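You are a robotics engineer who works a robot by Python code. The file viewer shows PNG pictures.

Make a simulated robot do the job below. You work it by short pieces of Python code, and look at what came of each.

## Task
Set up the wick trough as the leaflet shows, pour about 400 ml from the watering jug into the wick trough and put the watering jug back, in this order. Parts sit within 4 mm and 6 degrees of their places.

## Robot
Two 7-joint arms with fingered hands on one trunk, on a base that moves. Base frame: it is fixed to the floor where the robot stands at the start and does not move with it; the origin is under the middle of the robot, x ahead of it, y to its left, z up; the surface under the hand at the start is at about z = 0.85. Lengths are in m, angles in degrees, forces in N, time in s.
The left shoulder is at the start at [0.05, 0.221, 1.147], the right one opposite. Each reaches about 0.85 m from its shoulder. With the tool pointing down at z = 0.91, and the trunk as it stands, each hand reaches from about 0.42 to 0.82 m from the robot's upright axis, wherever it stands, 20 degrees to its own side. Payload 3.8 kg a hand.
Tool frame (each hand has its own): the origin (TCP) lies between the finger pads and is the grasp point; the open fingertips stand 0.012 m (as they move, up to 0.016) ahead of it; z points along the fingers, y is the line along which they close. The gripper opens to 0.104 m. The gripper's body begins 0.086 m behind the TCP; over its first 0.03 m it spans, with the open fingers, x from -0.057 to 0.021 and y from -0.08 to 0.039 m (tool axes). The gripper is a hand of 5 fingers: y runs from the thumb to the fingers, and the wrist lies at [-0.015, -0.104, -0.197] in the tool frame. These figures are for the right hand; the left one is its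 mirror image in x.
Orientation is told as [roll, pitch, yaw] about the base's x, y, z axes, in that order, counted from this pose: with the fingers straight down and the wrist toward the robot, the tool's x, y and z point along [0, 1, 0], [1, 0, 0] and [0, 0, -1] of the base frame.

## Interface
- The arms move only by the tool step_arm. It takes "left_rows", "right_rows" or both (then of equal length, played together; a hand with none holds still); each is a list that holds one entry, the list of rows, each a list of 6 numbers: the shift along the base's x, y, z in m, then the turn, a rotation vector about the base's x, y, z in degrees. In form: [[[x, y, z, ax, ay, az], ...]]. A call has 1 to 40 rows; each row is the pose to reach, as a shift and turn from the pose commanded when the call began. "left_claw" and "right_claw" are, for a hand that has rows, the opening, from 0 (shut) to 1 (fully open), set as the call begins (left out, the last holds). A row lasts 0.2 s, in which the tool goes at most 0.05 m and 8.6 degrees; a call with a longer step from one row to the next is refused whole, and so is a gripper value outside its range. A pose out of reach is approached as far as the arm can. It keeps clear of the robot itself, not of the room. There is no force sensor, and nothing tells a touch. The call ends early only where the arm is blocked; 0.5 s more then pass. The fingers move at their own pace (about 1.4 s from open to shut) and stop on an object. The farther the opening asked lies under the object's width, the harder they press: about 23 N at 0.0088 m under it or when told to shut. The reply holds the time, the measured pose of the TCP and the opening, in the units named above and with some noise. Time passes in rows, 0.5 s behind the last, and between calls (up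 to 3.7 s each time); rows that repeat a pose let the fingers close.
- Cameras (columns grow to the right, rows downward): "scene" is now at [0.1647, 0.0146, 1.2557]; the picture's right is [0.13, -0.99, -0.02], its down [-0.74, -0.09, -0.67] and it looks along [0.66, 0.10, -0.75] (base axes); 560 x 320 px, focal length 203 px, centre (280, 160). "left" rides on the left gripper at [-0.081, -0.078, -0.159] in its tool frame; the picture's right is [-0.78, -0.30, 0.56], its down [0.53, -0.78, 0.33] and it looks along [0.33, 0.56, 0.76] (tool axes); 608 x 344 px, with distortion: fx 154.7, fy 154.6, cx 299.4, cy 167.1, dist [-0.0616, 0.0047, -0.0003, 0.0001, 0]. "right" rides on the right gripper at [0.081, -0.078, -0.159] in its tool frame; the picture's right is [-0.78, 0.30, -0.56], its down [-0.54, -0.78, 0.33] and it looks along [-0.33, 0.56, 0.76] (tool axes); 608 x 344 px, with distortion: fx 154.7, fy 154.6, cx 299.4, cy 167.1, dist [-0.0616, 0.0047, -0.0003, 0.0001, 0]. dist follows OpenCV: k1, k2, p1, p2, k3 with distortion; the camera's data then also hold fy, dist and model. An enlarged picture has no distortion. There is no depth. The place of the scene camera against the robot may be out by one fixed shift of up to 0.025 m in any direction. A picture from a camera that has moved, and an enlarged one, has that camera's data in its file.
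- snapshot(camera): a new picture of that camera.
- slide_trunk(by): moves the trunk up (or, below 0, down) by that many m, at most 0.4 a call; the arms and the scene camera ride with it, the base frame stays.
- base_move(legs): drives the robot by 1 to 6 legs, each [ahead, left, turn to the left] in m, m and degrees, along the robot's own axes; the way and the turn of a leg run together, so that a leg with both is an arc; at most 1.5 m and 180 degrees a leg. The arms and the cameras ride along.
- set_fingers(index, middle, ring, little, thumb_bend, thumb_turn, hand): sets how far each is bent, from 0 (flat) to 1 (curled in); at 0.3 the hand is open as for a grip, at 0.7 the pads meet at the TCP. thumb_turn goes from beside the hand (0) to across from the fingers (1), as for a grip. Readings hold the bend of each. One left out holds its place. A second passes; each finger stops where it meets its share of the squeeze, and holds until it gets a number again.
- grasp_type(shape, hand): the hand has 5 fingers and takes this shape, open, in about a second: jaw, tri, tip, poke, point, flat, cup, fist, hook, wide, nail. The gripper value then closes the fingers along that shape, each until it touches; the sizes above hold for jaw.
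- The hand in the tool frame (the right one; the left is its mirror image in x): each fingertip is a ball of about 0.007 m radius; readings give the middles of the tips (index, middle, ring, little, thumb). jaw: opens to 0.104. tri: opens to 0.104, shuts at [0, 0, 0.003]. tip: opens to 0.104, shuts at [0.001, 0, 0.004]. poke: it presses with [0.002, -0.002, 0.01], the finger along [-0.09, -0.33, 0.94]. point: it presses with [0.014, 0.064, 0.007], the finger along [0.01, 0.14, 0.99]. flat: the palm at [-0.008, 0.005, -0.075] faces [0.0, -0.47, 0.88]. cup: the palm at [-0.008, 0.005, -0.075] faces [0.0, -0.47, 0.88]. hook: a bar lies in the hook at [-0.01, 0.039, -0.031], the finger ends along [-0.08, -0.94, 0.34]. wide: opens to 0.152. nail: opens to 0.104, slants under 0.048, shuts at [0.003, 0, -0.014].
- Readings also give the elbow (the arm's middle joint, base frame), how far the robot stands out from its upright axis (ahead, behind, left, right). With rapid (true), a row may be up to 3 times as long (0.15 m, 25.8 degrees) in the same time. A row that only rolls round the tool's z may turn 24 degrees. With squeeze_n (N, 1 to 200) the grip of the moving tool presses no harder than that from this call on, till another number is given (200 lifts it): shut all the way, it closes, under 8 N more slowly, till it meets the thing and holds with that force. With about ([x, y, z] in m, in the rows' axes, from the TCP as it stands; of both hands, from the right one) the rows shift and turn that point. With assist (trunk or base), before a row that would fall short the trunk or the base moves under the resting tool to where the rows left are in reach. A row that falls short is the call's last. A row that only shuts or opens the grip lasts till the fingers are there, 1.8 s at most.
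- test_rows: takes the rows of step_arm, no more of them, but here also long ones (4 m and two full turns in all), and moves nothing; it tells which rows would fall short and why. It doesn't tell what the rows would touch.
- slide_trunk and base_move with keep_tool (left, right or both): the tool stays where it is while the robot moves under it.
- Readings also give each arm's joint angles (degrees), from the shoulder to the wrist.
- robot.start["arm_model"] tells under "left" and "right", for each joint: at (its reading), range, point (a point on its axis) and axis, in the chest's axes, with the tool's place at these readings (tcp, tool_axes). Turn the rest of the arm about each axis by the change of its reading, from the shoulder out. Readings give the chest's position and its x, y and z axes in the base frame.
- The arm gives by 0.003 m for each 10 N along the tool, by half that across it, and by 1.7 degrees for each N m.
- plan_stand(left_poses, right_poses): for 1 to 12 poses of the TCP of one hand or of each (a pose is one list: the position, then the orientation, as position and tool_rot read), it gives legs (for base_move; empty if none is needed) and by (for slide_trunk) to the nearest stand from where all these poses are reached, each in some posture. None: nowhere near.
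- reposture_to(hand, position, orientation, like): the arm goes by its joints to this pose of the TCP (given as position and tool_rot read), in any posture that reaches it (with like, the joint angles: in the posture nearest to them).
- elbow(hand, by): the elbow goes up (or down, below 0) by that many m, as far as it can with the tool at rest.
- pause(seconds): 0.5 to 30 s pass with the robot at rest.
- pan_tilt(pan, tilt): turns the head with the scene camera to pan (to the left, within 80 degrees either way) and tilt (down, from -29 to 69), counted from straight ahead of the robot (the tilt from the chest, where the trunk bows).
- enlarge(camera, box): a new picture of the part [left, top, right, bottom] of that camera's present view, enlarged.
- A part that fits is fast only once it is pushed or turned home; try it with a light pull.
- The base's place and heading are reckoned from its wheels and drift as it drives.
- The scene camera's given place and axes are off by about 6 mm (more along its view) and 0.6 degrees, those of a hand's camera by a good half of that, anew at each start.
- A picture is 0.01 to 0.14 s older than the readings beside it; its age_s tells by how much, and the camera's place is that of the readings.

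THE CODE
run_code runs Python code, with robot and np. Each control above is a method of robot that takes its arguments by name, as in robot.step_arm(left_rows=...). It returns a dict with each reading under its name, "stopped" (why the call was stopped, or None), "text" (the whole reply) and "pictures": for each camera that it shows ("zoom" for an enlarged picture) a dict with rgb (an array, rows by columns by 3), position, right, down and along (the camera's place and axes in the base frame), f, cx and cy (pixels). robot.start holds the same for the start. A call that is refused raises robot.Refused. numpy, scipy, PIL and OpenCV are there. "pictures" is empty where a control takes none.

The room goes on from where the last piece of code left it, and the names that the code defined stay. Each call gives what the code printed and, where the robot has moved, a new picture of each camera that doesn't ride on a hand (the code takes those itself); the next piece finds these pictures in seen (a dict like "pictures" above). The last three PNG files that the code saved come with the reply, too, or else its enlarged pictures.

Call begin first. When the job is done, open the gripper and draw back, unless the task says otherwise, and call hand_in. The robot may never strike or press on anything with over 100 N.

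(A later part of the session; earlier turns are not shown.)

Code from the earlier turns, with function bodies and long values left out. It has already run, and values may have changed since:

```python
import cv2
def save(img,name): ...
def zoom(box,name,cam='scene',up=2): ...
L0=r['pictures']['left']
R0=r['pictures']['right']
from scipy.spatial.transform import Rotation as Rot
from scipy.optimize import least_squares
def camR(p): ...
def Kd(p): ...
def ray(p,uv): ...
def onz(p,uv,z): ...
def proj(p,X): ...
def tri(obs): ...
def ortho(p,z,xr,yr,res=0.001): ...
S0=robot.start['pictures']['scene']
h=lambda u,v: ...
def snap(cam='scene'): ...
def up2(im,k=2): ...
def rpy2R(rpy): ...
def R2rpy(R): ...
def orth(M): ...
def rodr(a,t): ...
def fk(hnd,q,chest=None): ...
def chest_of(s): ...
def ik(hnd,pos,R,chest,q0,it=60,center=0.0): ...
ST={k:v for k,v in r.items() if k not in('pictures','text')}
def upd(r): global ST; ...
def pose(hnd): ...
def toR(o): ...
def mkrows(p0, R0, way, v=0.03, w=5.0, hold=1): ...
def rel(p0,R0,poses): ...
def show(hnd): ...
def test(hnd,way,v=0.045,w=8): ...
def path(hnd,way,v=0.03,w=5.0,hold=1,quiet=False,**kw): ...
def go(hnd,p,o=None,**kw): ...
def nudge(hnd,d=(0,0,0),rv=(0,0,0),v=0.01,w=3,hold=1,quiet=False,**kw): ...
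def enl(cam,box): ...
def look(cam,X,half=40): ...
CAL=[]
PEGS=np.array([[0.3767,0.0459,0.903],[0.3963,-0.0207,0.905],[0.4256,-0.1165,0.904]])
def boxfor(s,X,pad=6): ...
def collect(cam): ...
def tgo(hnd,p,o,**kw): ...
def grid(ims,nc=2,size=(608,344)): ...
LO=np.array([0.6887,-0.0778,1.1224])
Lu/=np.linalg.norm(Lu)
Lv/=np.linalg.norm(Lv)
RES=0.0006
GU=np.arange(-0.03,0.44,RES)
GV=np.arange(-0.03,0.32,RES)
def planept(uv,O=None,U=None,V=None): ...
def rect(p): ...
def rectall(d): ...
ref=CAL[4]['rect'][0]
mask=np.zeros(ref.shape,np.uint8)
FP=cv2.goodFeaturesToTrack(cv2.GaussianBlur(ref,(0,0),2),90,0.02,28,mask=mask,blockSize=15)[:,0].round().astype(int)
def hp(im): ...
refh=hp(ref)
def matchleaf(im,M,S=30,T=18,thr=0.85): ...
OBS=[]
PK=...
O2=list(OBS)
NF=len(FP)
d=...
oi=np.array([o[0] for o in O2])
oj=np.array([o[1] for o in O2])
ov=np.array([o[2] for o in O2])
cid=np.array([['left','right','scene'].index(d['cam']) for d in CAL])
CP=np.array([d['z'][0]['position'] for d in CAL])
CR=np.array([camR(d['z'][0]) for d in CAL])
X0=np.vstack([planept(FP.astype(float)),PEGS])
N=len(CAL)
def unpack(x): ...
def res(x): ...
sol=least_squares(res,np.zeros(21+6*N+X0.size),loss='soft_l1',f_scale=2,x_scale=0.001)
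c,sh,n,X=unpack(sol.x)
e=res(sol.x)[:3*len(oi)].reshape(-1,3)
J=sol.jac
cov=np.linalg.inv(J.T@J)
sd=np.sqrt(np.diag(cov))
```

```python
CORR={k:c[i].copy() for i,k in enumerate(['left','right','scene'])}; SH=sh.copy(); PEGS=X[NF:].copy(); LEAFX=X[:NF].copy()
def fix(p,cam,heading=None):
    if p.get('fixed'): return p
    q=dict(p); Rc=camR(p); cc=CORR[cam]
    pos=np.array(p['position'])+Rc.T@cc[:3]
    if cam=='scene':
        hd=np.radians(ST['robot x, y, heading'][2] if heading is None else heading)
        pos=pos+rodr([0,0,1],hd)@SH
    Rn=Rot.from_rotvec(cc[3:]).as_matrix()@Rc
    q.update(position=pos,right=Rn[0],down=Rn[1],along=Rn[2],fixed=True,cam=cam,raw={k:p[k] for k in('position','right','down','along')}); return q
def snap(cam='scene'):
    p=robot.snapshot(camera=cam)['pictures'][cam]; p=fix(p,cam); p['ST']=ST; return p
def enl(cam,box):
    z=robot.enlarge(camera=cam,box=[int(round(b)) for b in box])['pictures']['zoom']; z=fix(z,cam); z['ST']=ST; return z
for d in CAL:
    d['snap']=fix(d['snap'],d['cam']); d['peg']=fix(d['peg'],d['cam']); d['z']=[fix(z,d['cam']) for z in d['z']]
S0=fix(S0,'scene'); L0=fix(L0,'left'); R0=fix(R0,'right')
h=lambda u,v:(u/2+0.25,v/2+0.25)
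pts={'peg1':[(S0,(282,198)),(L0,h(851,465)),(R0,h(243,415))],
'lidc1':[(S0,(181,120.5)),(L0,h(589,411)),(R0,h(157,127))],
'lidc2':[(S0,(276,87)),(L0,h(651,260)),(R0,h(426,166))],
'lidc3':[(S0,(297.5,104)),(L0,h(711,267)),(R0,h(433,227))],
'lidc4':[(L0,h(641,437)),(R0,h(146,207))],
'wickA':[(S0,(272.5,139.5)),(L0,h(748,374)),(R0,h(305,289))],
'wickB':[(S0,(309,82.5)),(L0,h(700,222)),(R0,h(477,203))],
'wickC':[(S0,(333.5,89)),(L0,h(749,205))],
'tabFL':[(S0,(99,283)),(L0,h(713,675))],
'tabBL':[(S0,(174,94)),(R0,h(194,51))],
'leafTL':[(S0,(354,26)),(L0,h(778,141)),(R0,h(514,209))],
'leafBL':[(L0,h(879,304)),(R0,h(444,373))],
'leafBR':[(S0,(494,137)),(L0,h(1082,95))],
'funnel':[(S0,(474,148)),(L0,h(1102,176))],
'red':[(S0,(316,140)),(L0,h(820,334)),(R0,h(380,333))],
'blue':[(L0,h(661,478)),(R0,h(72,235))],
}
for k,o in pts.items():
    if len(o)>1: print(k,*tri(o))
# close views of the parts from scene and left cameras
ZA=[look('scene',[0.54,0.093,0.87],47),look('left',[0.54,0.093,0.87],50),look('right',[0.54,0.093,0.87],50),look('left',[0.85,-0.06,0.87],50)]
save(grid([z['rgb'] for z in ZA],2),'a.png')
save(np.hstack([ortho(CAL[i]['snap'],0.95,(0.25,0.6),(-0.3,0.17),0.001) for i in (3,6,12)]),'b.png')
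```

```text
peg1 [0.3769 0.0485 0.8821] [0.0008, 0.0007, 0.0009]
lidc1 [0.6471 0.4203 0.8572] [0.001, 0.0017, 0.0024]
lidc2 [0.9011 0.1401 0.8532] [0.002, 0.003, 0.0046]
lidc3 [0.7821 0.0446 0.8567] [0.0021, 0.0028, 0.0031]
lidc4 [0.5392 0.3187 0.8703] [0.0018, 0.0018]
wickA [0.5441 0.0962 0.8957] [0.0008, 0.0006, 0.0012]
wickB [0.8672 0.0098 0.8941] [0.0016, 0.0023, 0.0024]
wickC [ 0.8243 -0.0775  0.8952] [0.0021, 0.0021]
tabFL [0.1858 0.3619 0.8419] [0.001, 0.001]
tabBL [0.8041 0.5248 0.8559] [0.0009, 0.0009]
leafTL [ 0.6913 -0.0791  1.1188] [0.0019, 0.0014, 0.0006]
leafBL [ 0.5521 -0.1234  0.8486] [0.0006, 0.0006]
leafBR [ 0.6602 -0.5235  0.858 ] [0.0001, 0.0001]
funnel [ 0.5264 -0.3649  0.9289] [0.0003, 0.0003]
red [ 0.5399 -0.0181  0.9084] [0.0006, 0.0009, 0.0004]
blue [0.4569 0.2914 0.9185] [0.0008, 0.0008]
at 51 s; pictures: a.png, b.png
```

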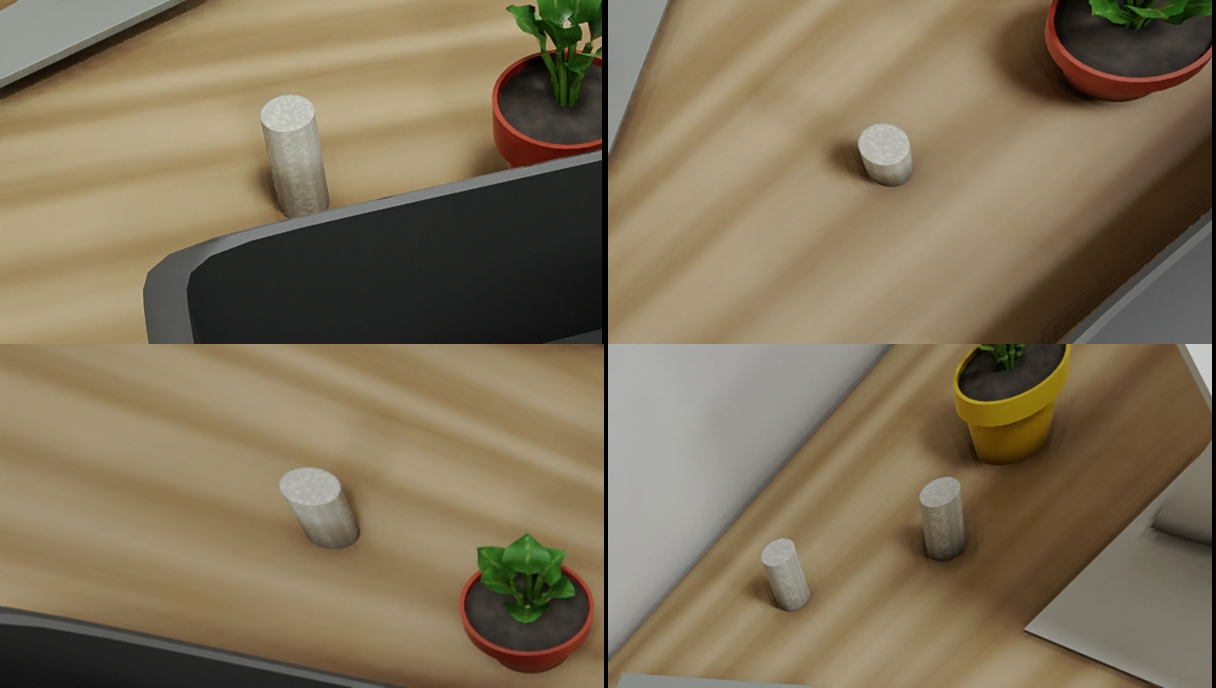

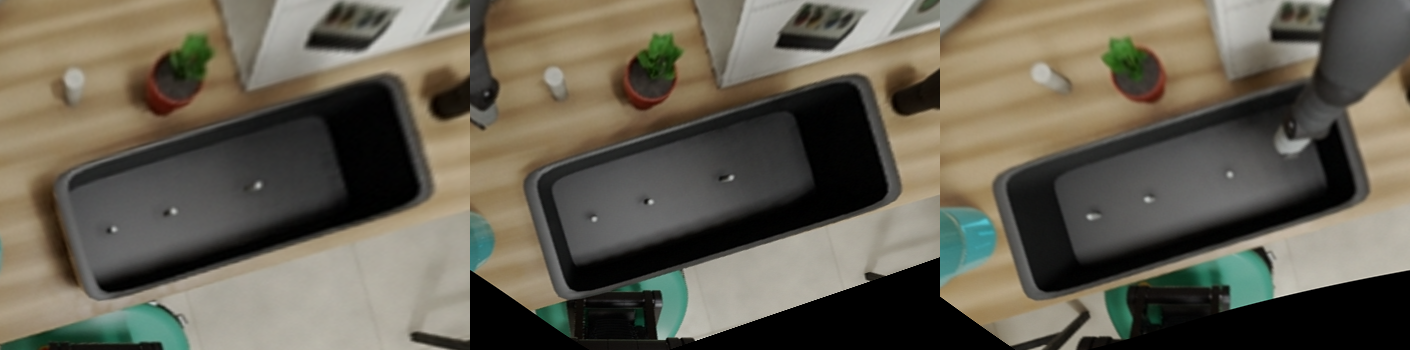

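```python
from scipy.ndimage import map_coordinates
def circ(c,r,n=48,a0=0,a1=360,R=np.eye(3)):
    a=np.radians(np.linspace(a0,a1,n)); return np.array(c)+(np.stack([r*np.cos(a),r*np.sin(a),0*a],1))@R.T
def seg(a,b,n=12): return np.linspace(np.array(a,float),np.array(b,float),n)
def Rz(d): return rodr([0,0,1],np.radians(d))
def sil(p,c0,r0,c1,r1,n=10):
    c0=np.array(c0,float); c1=np.array(c1,float); a=(c1-c0)/np.linalg.norm(c1-c0); out=[]
    v=np.array(p['position'])-c0; hgt=v@a; vp=v-a*hgt; D=np.linalg.norm(vp); e1=vp/D; e2=np.cross(a,e1)
    rr=r0+(r1-r0)*hgt/np.linalg.norm(c1-c0); cs=np.clip(rr/D,-1,1); sn=np.sqrt(1-cs*cs)
    for s in(1,-1):
        d=e1*cs+e2*sn*s; out.append(seg(c0+d*r0,c1+d*r1,n))
    return out
def neararc(p,c,r,half=70,n=16,R=np.eye(3),far=False):
    v=R.T@(np.array(p['position'])-np.array(c)); a=np.degrees(np.arctan2(v[1],v[0]))+(180 if far else 0); return circ(c,r,n,a-half,a+half,R)
def draw(p,curves,k=2,col=(255,0,255),pts=None,im=None):
    if im is None: im=np.ascontiguousarray(cv2.resize(p['rgb'],None,fx=k,fy=k,interpolation=cv2.INTER_CUBIC))
    for cv in curves:
        uv=proj(p,cv)*k-0.5
        if np.abs(uv).max()>9000: continue
        for q in uv: cv2.circle(im,(int(q[0]*16),int(q[1]*16)),16,col,-1,cv2.LINE_AA,4)
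    return im
def fitedges(views,model,x0,S=(10,6,3,2),free=None,minG=3,prior=None,verbose=True):
    x=np.array(x0,float); free=np.arange(len(x)) if free is None else np.array(free)
    ims=[cv2.GaussianBlur(np.sqrt(v['rgb'].astype(np.float32)*255),(0,0),0.8) for v in views]
    for s in S:
        T=[]
        for vi,(v,im) in enumerate(zip(views,ims)):
            cvs=model(x,v); U=[];Nn=[]
            for cv in cvs:
                uv=proj(v,cv); t=np.gradient(uv,axis=0); t/=np.linalg.norm(t,axis=1)[:,None]+1e-9; U.append(uv); Nn.append(np.c_[-t[:,1],t[:,0]])
            U=np.vstack(U); Nn=np.vstack(Nn); o=np.arange(-s-0.5,s+0.51,0.25)
            Q=U[:,None]+o[None,:,None]*Nn[:,None]-0.5
            pr=np.stack([map_coordinates(im[...,ch],[Q[...,1],Q[...,0]],order=1,mode='nearest') for ch in range(3)],-1)
            g=np.linalg.norm(pr[:,4:]-pr[:,:-4],axis=-1); oo=o[2:-2]
            b=(g*np.exp(-0.5*(oo/(s*1.0))**2)).argmax(1)
            for _ in range(4):
                idx=np.arange(len(b)); bl=np.maximum(b-1,0); br=np.minimum(b+1,len(oo)-1)
                b=np.where(g[idx,bl]>g[idx,b],bl,np.where(g[idx,br]>g[idx,b],br,b))
            G=g[np.arange(len(b)),b]; H,W=im.shape[:2]
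            ok=(G>minG)&(b>0)&(b<len(oo)-1)&(U[:,0]>2)&(U[:,0]<W-2)&(U[:,1]>2)&(U[:,1]<H-2)
            T.append((U+oo[b][:,None]*Nn,Nn,ok))
        def rs(y):
            xx=x.copy(); xx[free]=y
            out=[((proj(v,np.vstack(model(xx,v)))-t)*nn).sum(1)[ok] for v,(t,nn,ok) in zip(views,T)]
            if prior is not None: out.append(prior(xx))
            return np.concatenate(out)
        so=least_squares(rs,x[free],loss='cauchy',f_scale=max(0.7,s/3),x_scale='jac'); x[free]=so.x
    e=rs(so.x)
    if verbose: print('fit',x,'n',len(e),'med|e|',round(float(np.median(np.abs(e))),2))
    return x
def showfit(views,model,x,name='a.png',nc=2,size=(760,430)):
    save(grid([draw(v,model(x,v)) for v in views],nc,size),name)
def wickm(x,v):
    return [circ([x[0],x[1],x[2]],x[3],24)]+sil(v,[x[0],x[1],x[4]+0.003],x[3],[x[0],x[1],x[2]-0.003],x[3])+[neararc(v,[x[0],x[1],x[4]],x[3],60,8)]
WA=fitedges(ZA[:3],wickm,[0.5441,0.0962,0.8957,0.01,0.847]); showfit(ZA[:3],wickm,WA)
def troughm(x,v):
    cx,cy,z,yaw,a,b,w=x; R=Rz(yaw); c0=np.array([cx,cy,z]); out=[]
    for d in(0,w):
        A=a-d;B=b-d
        for P,Q in [((B,-a+.025),(B,a-.025)),((-B,-a+.025),(-B,a-.025)),((-b+.025,A),(b-.025,A)),((-b+.025,-A),(b-.025,-A))]:
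            out.append(seg([*P,0],[*Q,0],20)@R.T+c0)
    return out
TV=[CAL[i]['peg'] for i in(0,3,5,6,17)]+[look('scene',[0.41,-0.07,0.93],110),look('left',[0.41,-0.07,0.93],120),look('right',[0.41,-0.07,0.93],120)]
TR=fitedges(TV,troughm,[0.412,-0.0725,0.951,16.8,0.181,0.072,0.008],S=(5,3,2,2)); showfit(TV,troughm,TR,'b.png',3,(520,300))
```

```text
fit [0.5433 0.0954 0.9018 0.0109 0.8488] n 126 med|e| 0.5
fit [ 0.413  -0.0723  0.948  16.9521  0.1839  0.0703  0.0051] n 502 med|e| 0.51
at 51 s; pictures: a.png, b.png
```

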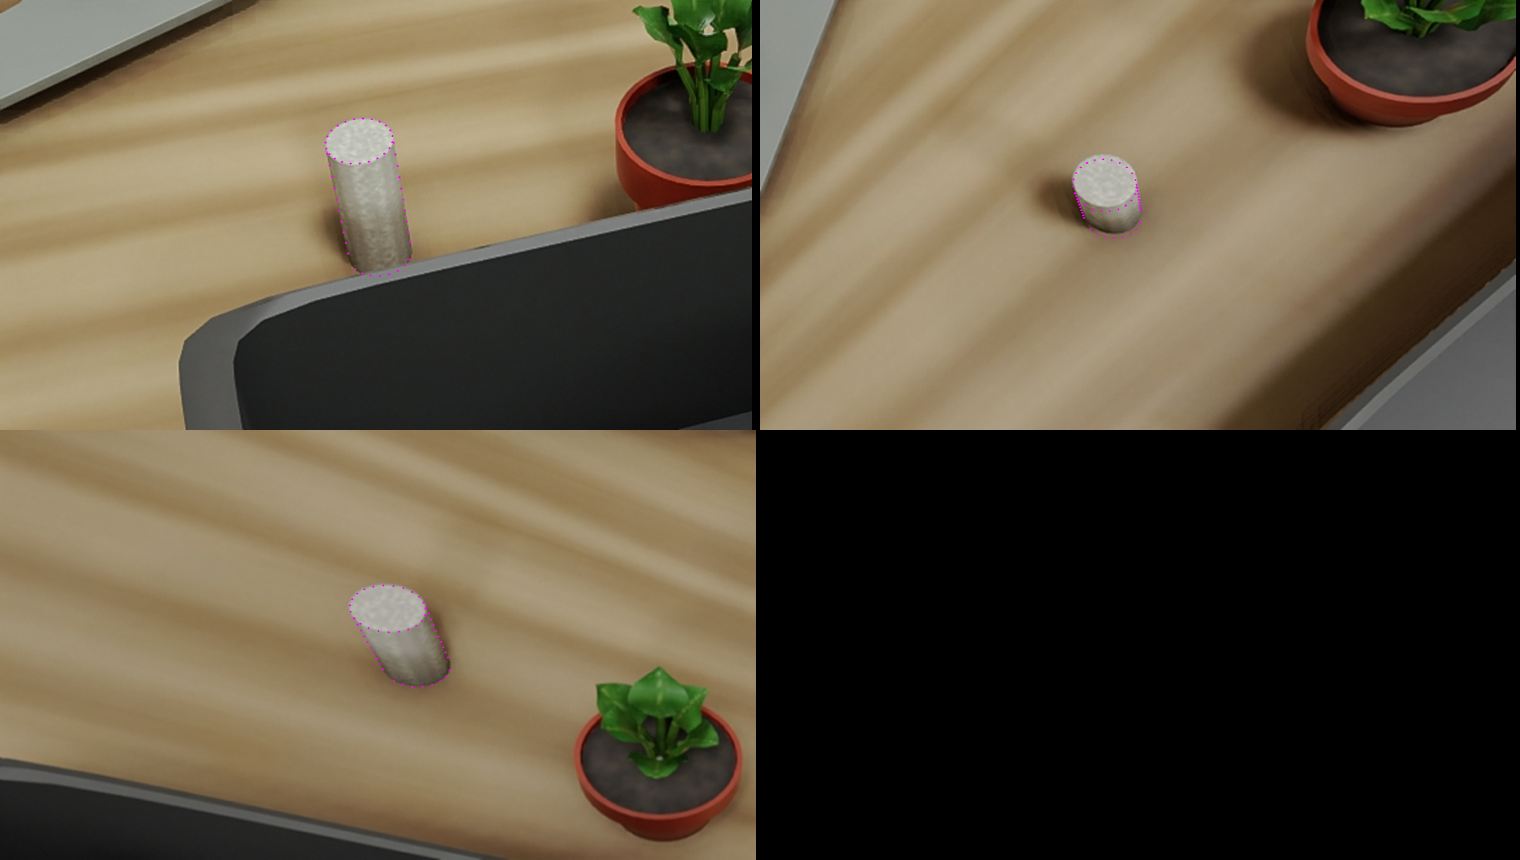

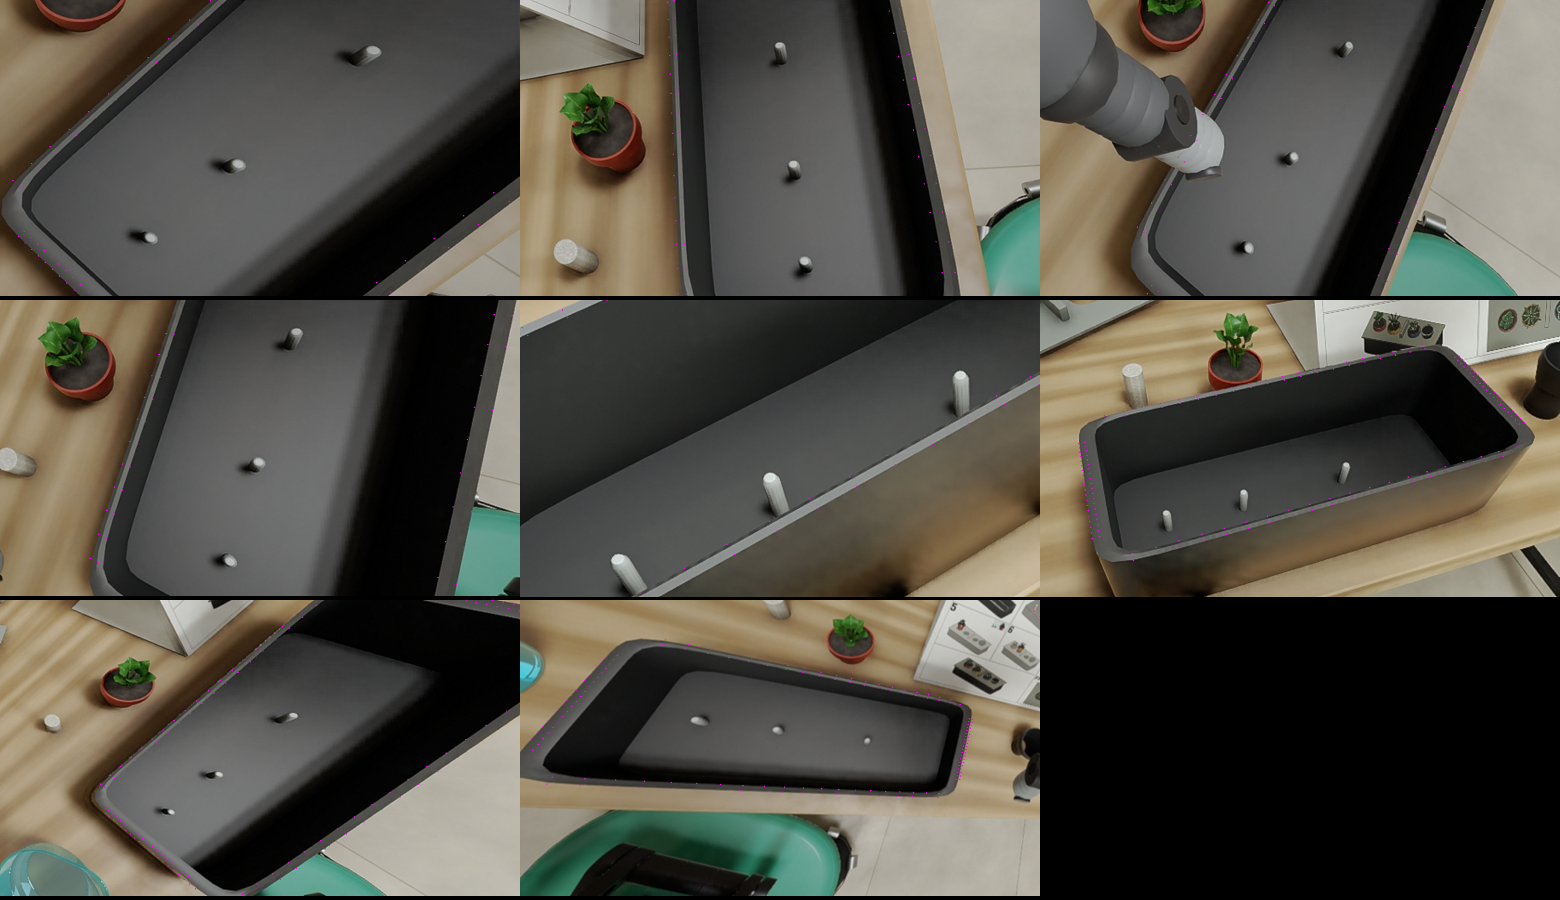

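```python
def troughm(x,v):
    cx,cy,z,yaw,a,b,w,w2=x; R=Rz(yaw); c0=np.array([cx,cy,z]); out=[]
    for d,d2 in((0,0),(w,w2)):
        A=a-d2;B=b-d
        for P,Q in [((B,-a+.035),(B,a-.035)),((-B,-a+.035),(-B,a-.035)),((-b+.03,A),(b-.03,A)),((-b+.03,-A),(b-.03,-A))]:
            out.append(seg([*P,0],[*Q,0],20)@R.T+c0)
    return out
TR=fitedges(TV,troughm,[0.413,-0.0723,0.948,16.95,0.183,0.0703,0.005,0.013],S=(4,3,2,2))
print([d['ST']['robot x, y, heading'] for d in CAL])
tgo('left',[0.45,0.25,1.22],[0,25,-35],hold=2)
a=snap('left')
tgo('right',[0.45,-0.28,1.22],[0,25,30],hold=2)
b=snap('right')
save(up2(a['rgb']),'a.png'); save(up2(b['rgb']),'b.png'); TA,TB=a,b
```

```text
fit [ 0.4131 -0.0723  0.948  16.9636  0.1839  0.0703  0.0052  0.0132] n 573 med|e| 0.42
[[-0.0014, -0.0019, 0.1], [-0.0014, -0.0019, 0.1], [-0.0014, -0.0019, 0.1], [-0.0014, -0.0019, 0.1], [-0.0014, -0.0019, 0.1], [-0.0014, -0.0019, 0.1], [-0.0014, -0.0019, 0.1], [-0.0014, -0.0019, 0.1], [-0.0014, -0.0019, 0.1], [-0.0014, -0.0019, 0.1], [-0.0014, -0.0019, 0.1], [-0.0014, -0.0019, 0.1], [-0.0014, -0.0019, 0.1], [-0.0014, -0.0019, 0.1], [-0.0014, -0.0019, 0.1], [-0.0014, -0.0019, 0.1], [-0.0014, -0.0019, 0.1], [-0.0014, -0.0019, 0.1], [-0.0014, -0.0019, 0.1]]
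left [0.4498, 0.2496, 1.2191] [0.0, 24.7, -34.5] w 0.1038 q [122.2, 49.4, -71.4, 84.9, -76.7, 114.8, -172.2] elb [0.2427, 0.4241, 1.2363] chest [0.0121, -0.0007, 1.1493]
right [0.4492, -0.2807, 1.218] [-0.2, 25.1, 29.8] w 0.1037 q [-54.5, 127.2, 103.4, 83.8, -76.5, 114.4, -172.8] elb [0.2237, -0.4352, 1.2439] chest [0.0096, 0.0007, 1.1507]
at 57 s; pictures: scene, a.png, b.png
```

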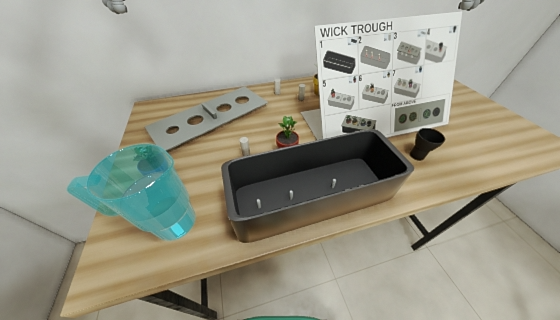

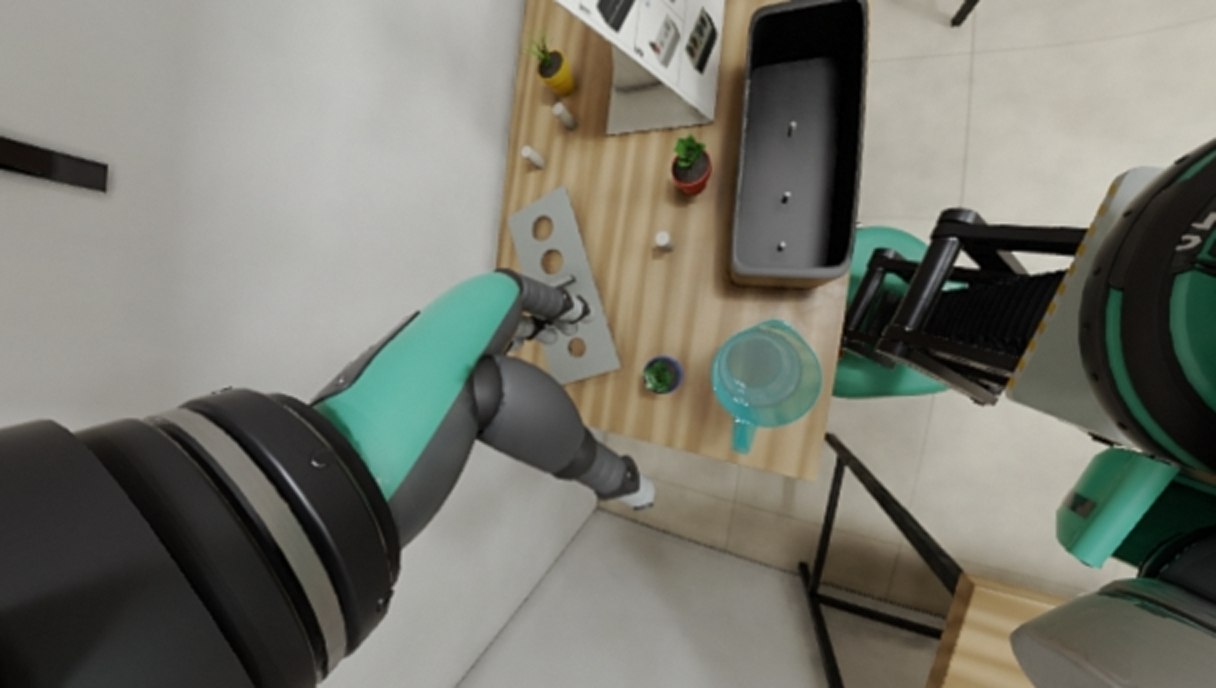

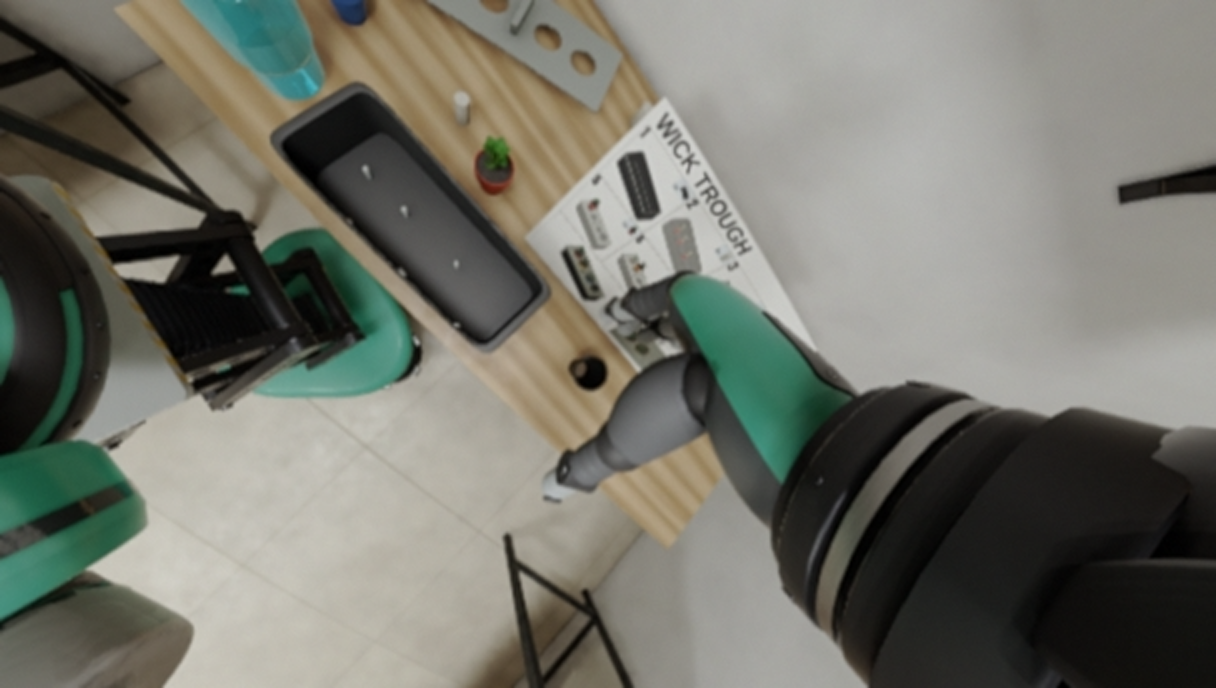

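```python
for k,a,b in [('barR',(957,218),(300,345)),('barL',(897,342),(222,222)),('plateR',(1120,180),(193,393)),('plateL',(1008,392),(50,180)),('lowR',(885,256),(352,335)),('lowL',(852,340),(303,258))]:
    print(k,*tri([(TA,h(*a)),(TB,h(*b))]))
tgo('left',[0.55,0.20,1.22],[0,0,-20],hold=2); tgo('right',[0.47,-0.20,1.22],[0,0,15],hold=2)
upd(robot.pause(seconds=0.5))
LIDC=[0.717,0.231,0.86]
LV=[look('scene',LIDC,75),look('left',LIDC,90),look('right',LIDC,110),look('scene',LIDC,47)]
save(grid([z['rgb'] for z in LV],2,(760,430)),'a.png')
FV=[look('scene',[0.526,-0.365,0.89],47),look('left',[0.526,-0.365,0.89],70),look('right',[0.526,-0.365,0.89],50)]
RV=[look('scene',[0.54,-0.018,0.9],47),look('left',[0.54,-0.018,0.9],50),look('right',[0.54,-0.018,0.9],50)]
save(grid([z['rgb'] for z in FV+RV],3,(520,300)),'b.png')
```

```text
barR [ 0.1341 -0.1189  0.7356] [0.0023, 0.0023]
barL [0.1377 0.1048 0.7513] [0.0008, 0.0008]
plateR [ 0.0612 -0.1385  0.8868] [0.0029, 0.0029]
plateL [0.0722 0.1332 0.904 ] [0.0015, 0.0015]
lowR [ 0.1347 -0.1109  0.4754] [0.0052, 0.0052]
lowL [0.1242 0.1024 0.4758] [0.0087, 0.0087]
left [0.5515, 0.2005, 1.2209] [0.0, 0.1, -19.9] w 0.1038 q [119.3, 48.6, -73.1, 87.0, -90.2, 88.8, -159.1] elb [0.2473, 0.4205, 1.2321] chest [0.0109, -0.0016, 1.1525]
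right [0.4678, -0.2014, 1.2187] [0.3, 0.2, 14.8] w 0.1037 q [-45.3, 119.8, 93.4, 106.5, -82.1, 87.3, -145.4] elb [0.1855, -0.4591, 1.2564] chest [0.0107, 0.0005, 1.1551]
at 61 s; pictures: scene, a.png, b.png
```

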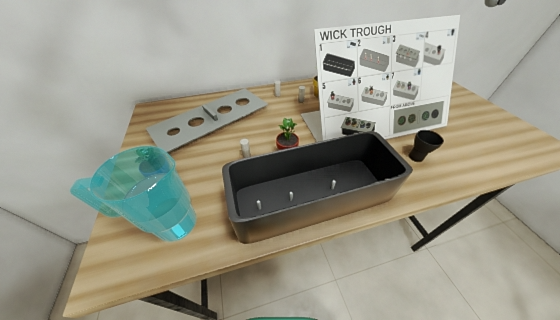

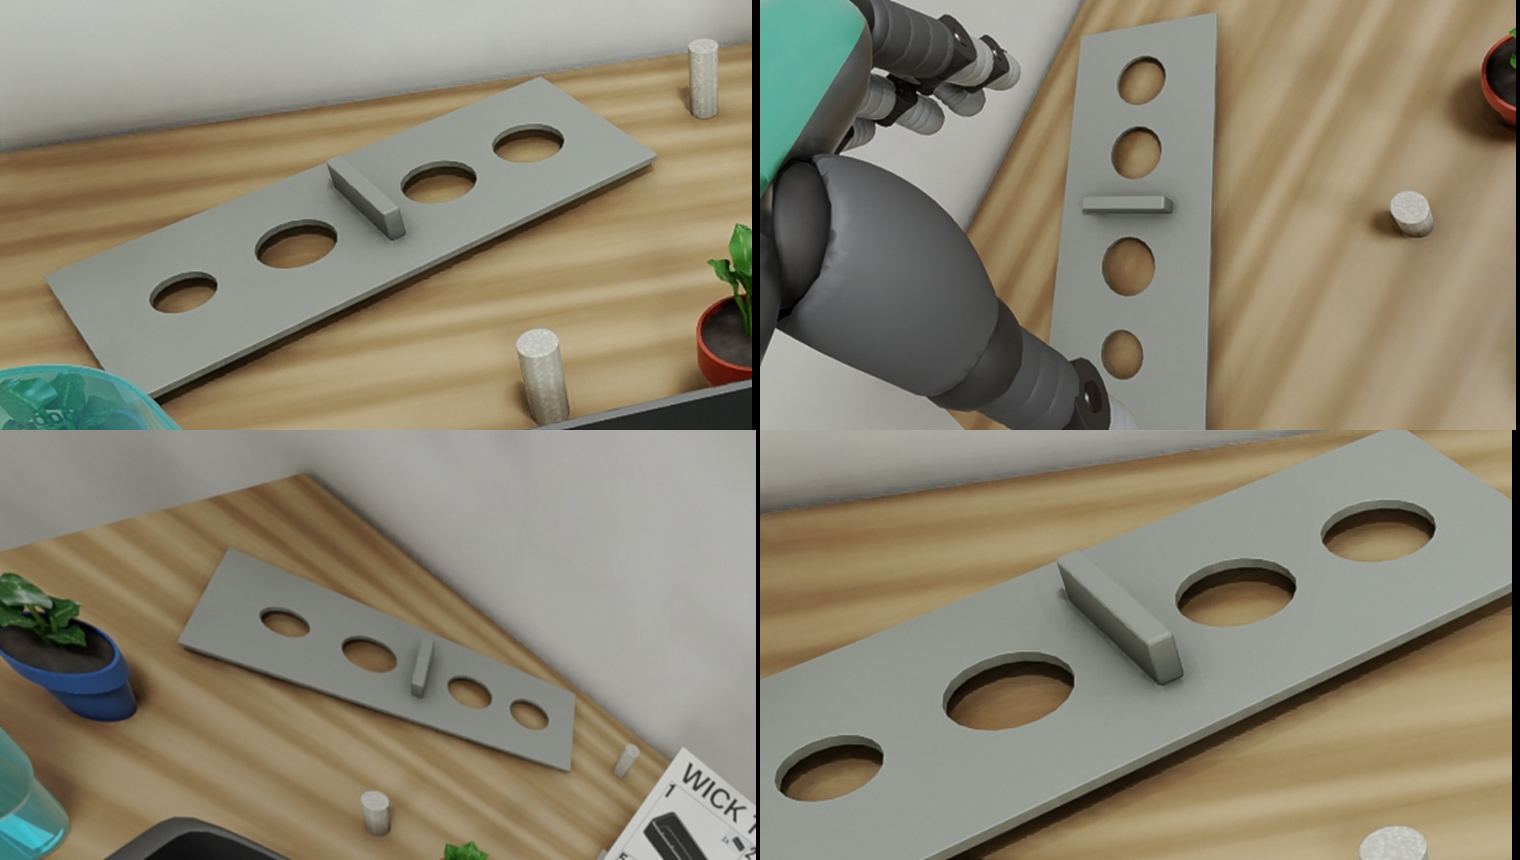

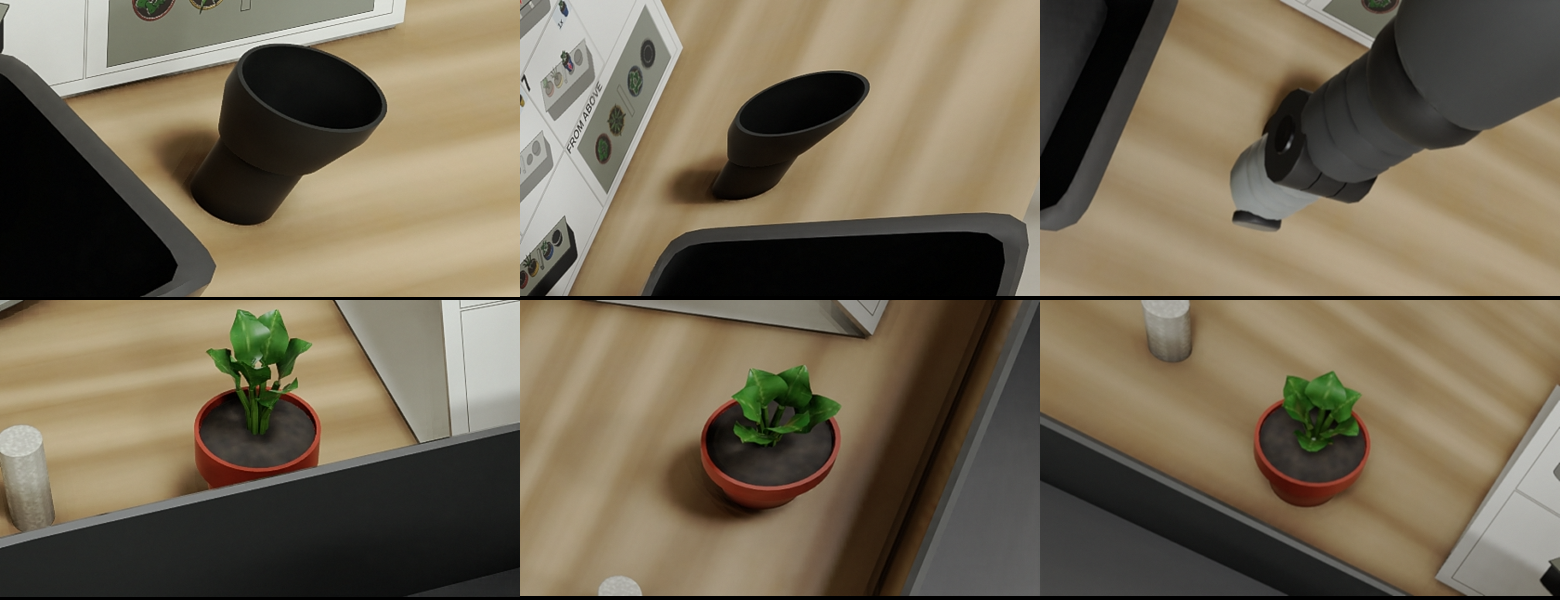

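```python
def lidm(x,v):
    cx,cy,z,yaw,a,b,r1,r2,hh,ha,hb=x[:11]; R=Rz(yaw); c0=np.array([cx,cy,z]); out=[]
    if len(x)>11: R=Rot.from_rotvec([x[11],x[12],0],degrees=True).as_matrix()@R
    # lid x axis points to the small hole
    for P,Q in [((-a,b),(a,b)),((-a,-b),(a,-b)),((a,-b),(a,b)),((-a,-b),(-a,b))]:
        out.append(seg([*P,0],[*Q,0],24)[1:-1]@R.T+c0)
    for s,rr in((-0.1253,r1),(-0.052,r1),(0.052,r1),(0.1253,r2)):
        out.append(circ([s,0,0],rr,28)@R.T+c0)
    for s in(1,-1): out.append(seg([s*ha,-hb+.004,hh],[s*ha,hb-.004,hh],10)@R.T+c0)
    for s in(1,-1): out.append(seg([-ha*.5,s*hb,hh],[ha*.5,s*hb,hh],3)@R.T+c0)
    return out
LID=fitedges(LV,lidm,[0.717,0.231,0.860,132.2,0.186,0.073,0.0245,0.019,0.022,0.006,0.04],S=(8,5,3,2,2)); showfit(LV,lidm,LID,'a.png')
def funm(x,v):
    cx,cy,zt,rt,zm,rm,rs,zb=x
    return [circ([cx,cy,zt],rt,40),circ([cx,cy,zt],rt-0.002,40),neararc(v,[cx,cy,zm],rm,70),neararc(v,[cx,cy,zb],rs,70)]+sil(v,[cx,cy,zm],rm,[cx,cy,zt],rt)+sil(v,[cx,cy,zb],rs,[cx,cy,zb+0.022],rs)
FUN=fitedges(FV[:2],funm,[0.526,-0.365,0.929,0.031,0.889,0.023,0.018,0.849],S=(10,6,3,2,2))
def potm(x,v):
    cx,cy,zt,rt,zm,rb,zb=x
    return [circ([cx,cy,zt],rt,40),neararc(v,[cx,cy,zm],rt,60),neararc(v,[cx,cy,zb],rb,50)]
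RED=fitedges(RV,potm,[0.54,-0.018,0.917,0.031,0.90,0.019,0.849],S=(10,6,3,2,2))
save(grid([draw(v,funm(FUN,v)) for v in FV[:2]]+[draw(v,potm(RED,v)) for v in RV],2,(760,430)),'b.png')
```

```text
fit [  0.7163   0.2318   0.8608 130.7174   0.1873   0.0766   0.0239   0.018    0.0206   0.0056   0.0372] n 736 med|e| 0.49
fit [ 0.53   -0.3711  0.9266  0.0299  0.8909  0.0232  0.0185  0.8516] n 231 med|e| 0.31
fit [ 0.5401 -0.0185  0.912   0.0281  0.8921  0.0222  0.8603] n 150 med|e| 0.67
at 61 s; pictures: a.png, b.png
```

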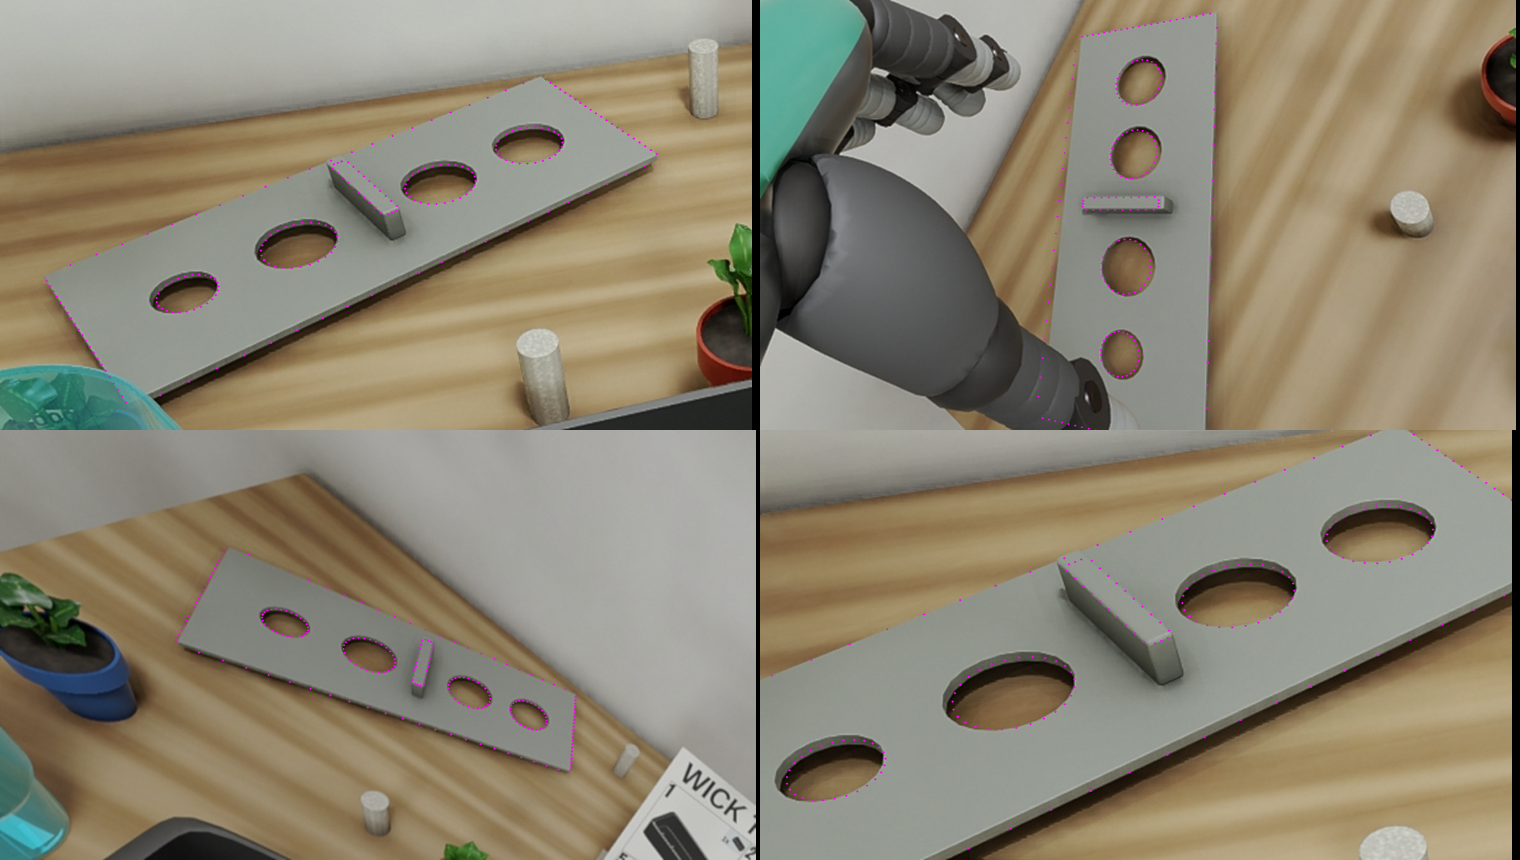

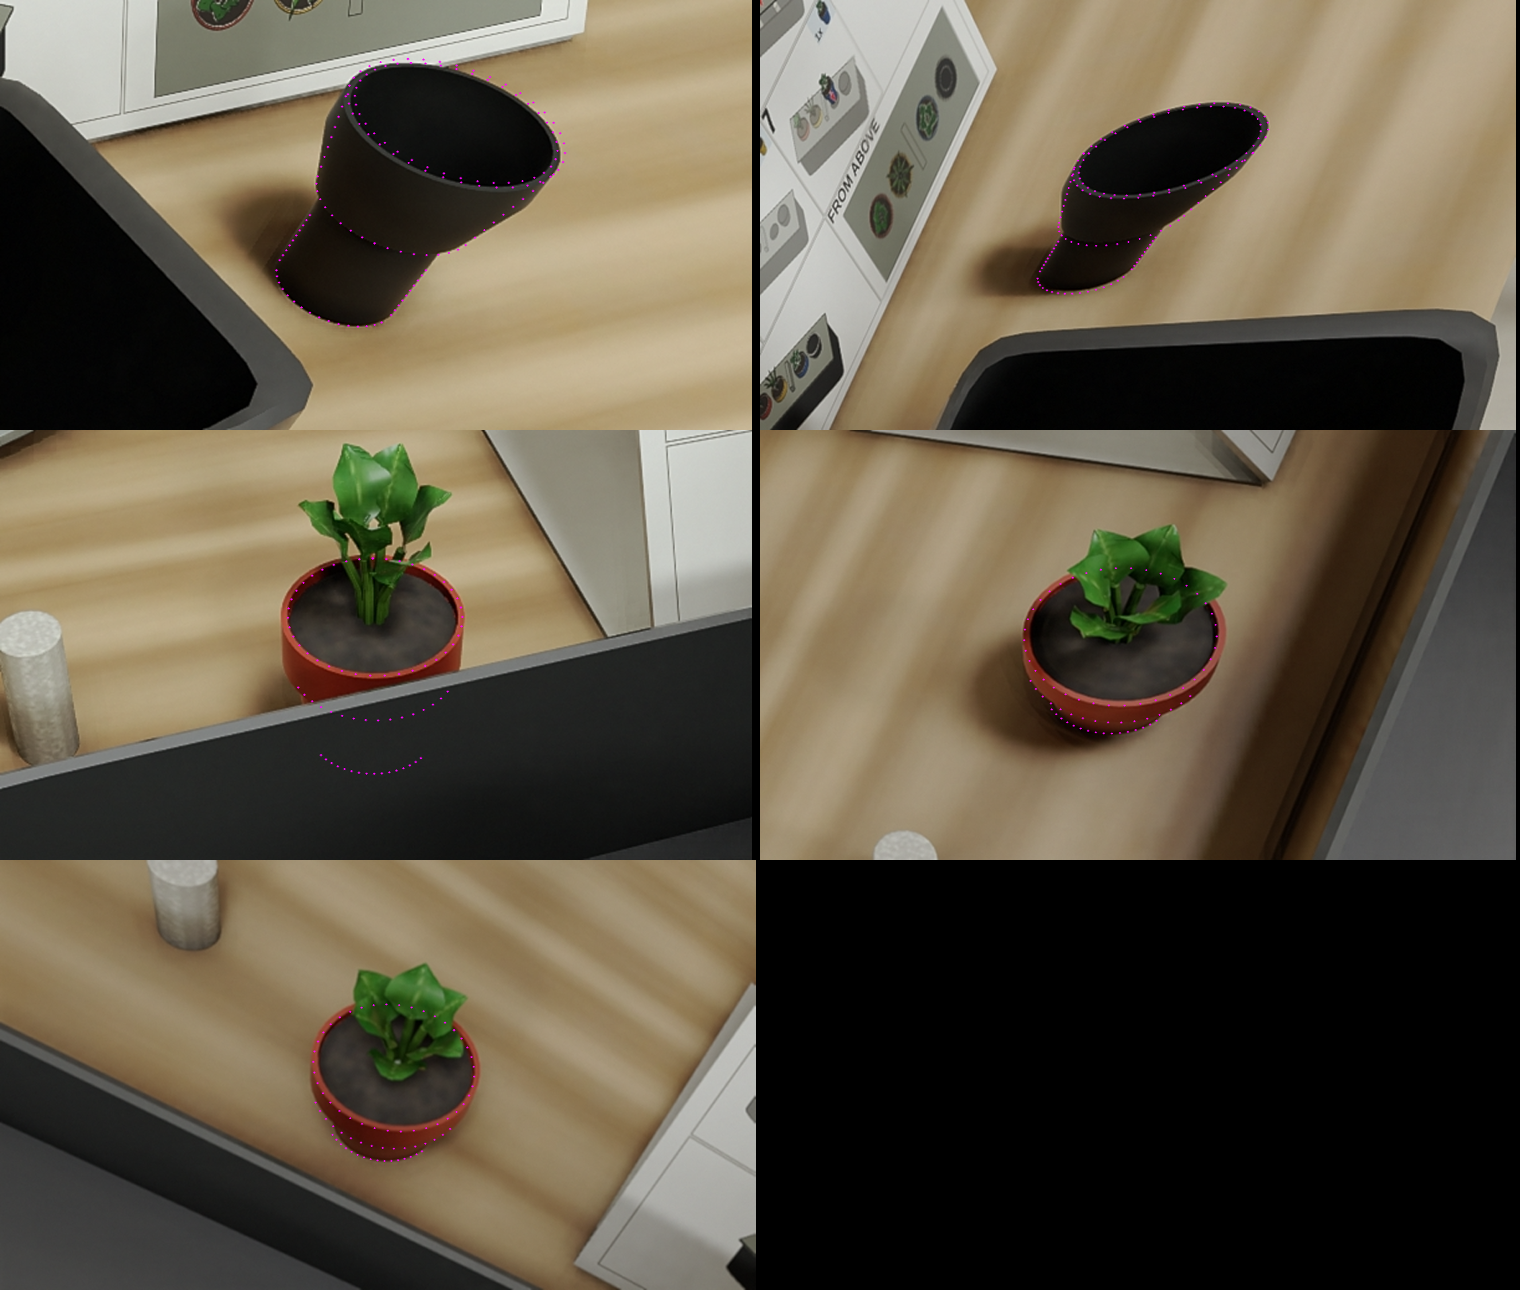

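```python
JC=[0.345,0.26,0.94]
upd(robot.pan_tilt(pan=45,tilt=45)); upd(robot.pause(seconds=0.5))
JV=[look('scene',JC,130),look('left',JC,110),look('right',JC,110)]
a=look('scene',[0.38,0.245,0.97],47)
save(grid([z['rgb'] for z in JV],2,(760,430)),'a.png'); save(up2(a['rgb']),'b.png')
```

```text
at 63 s; pictures: scene, a.png, b.png
```

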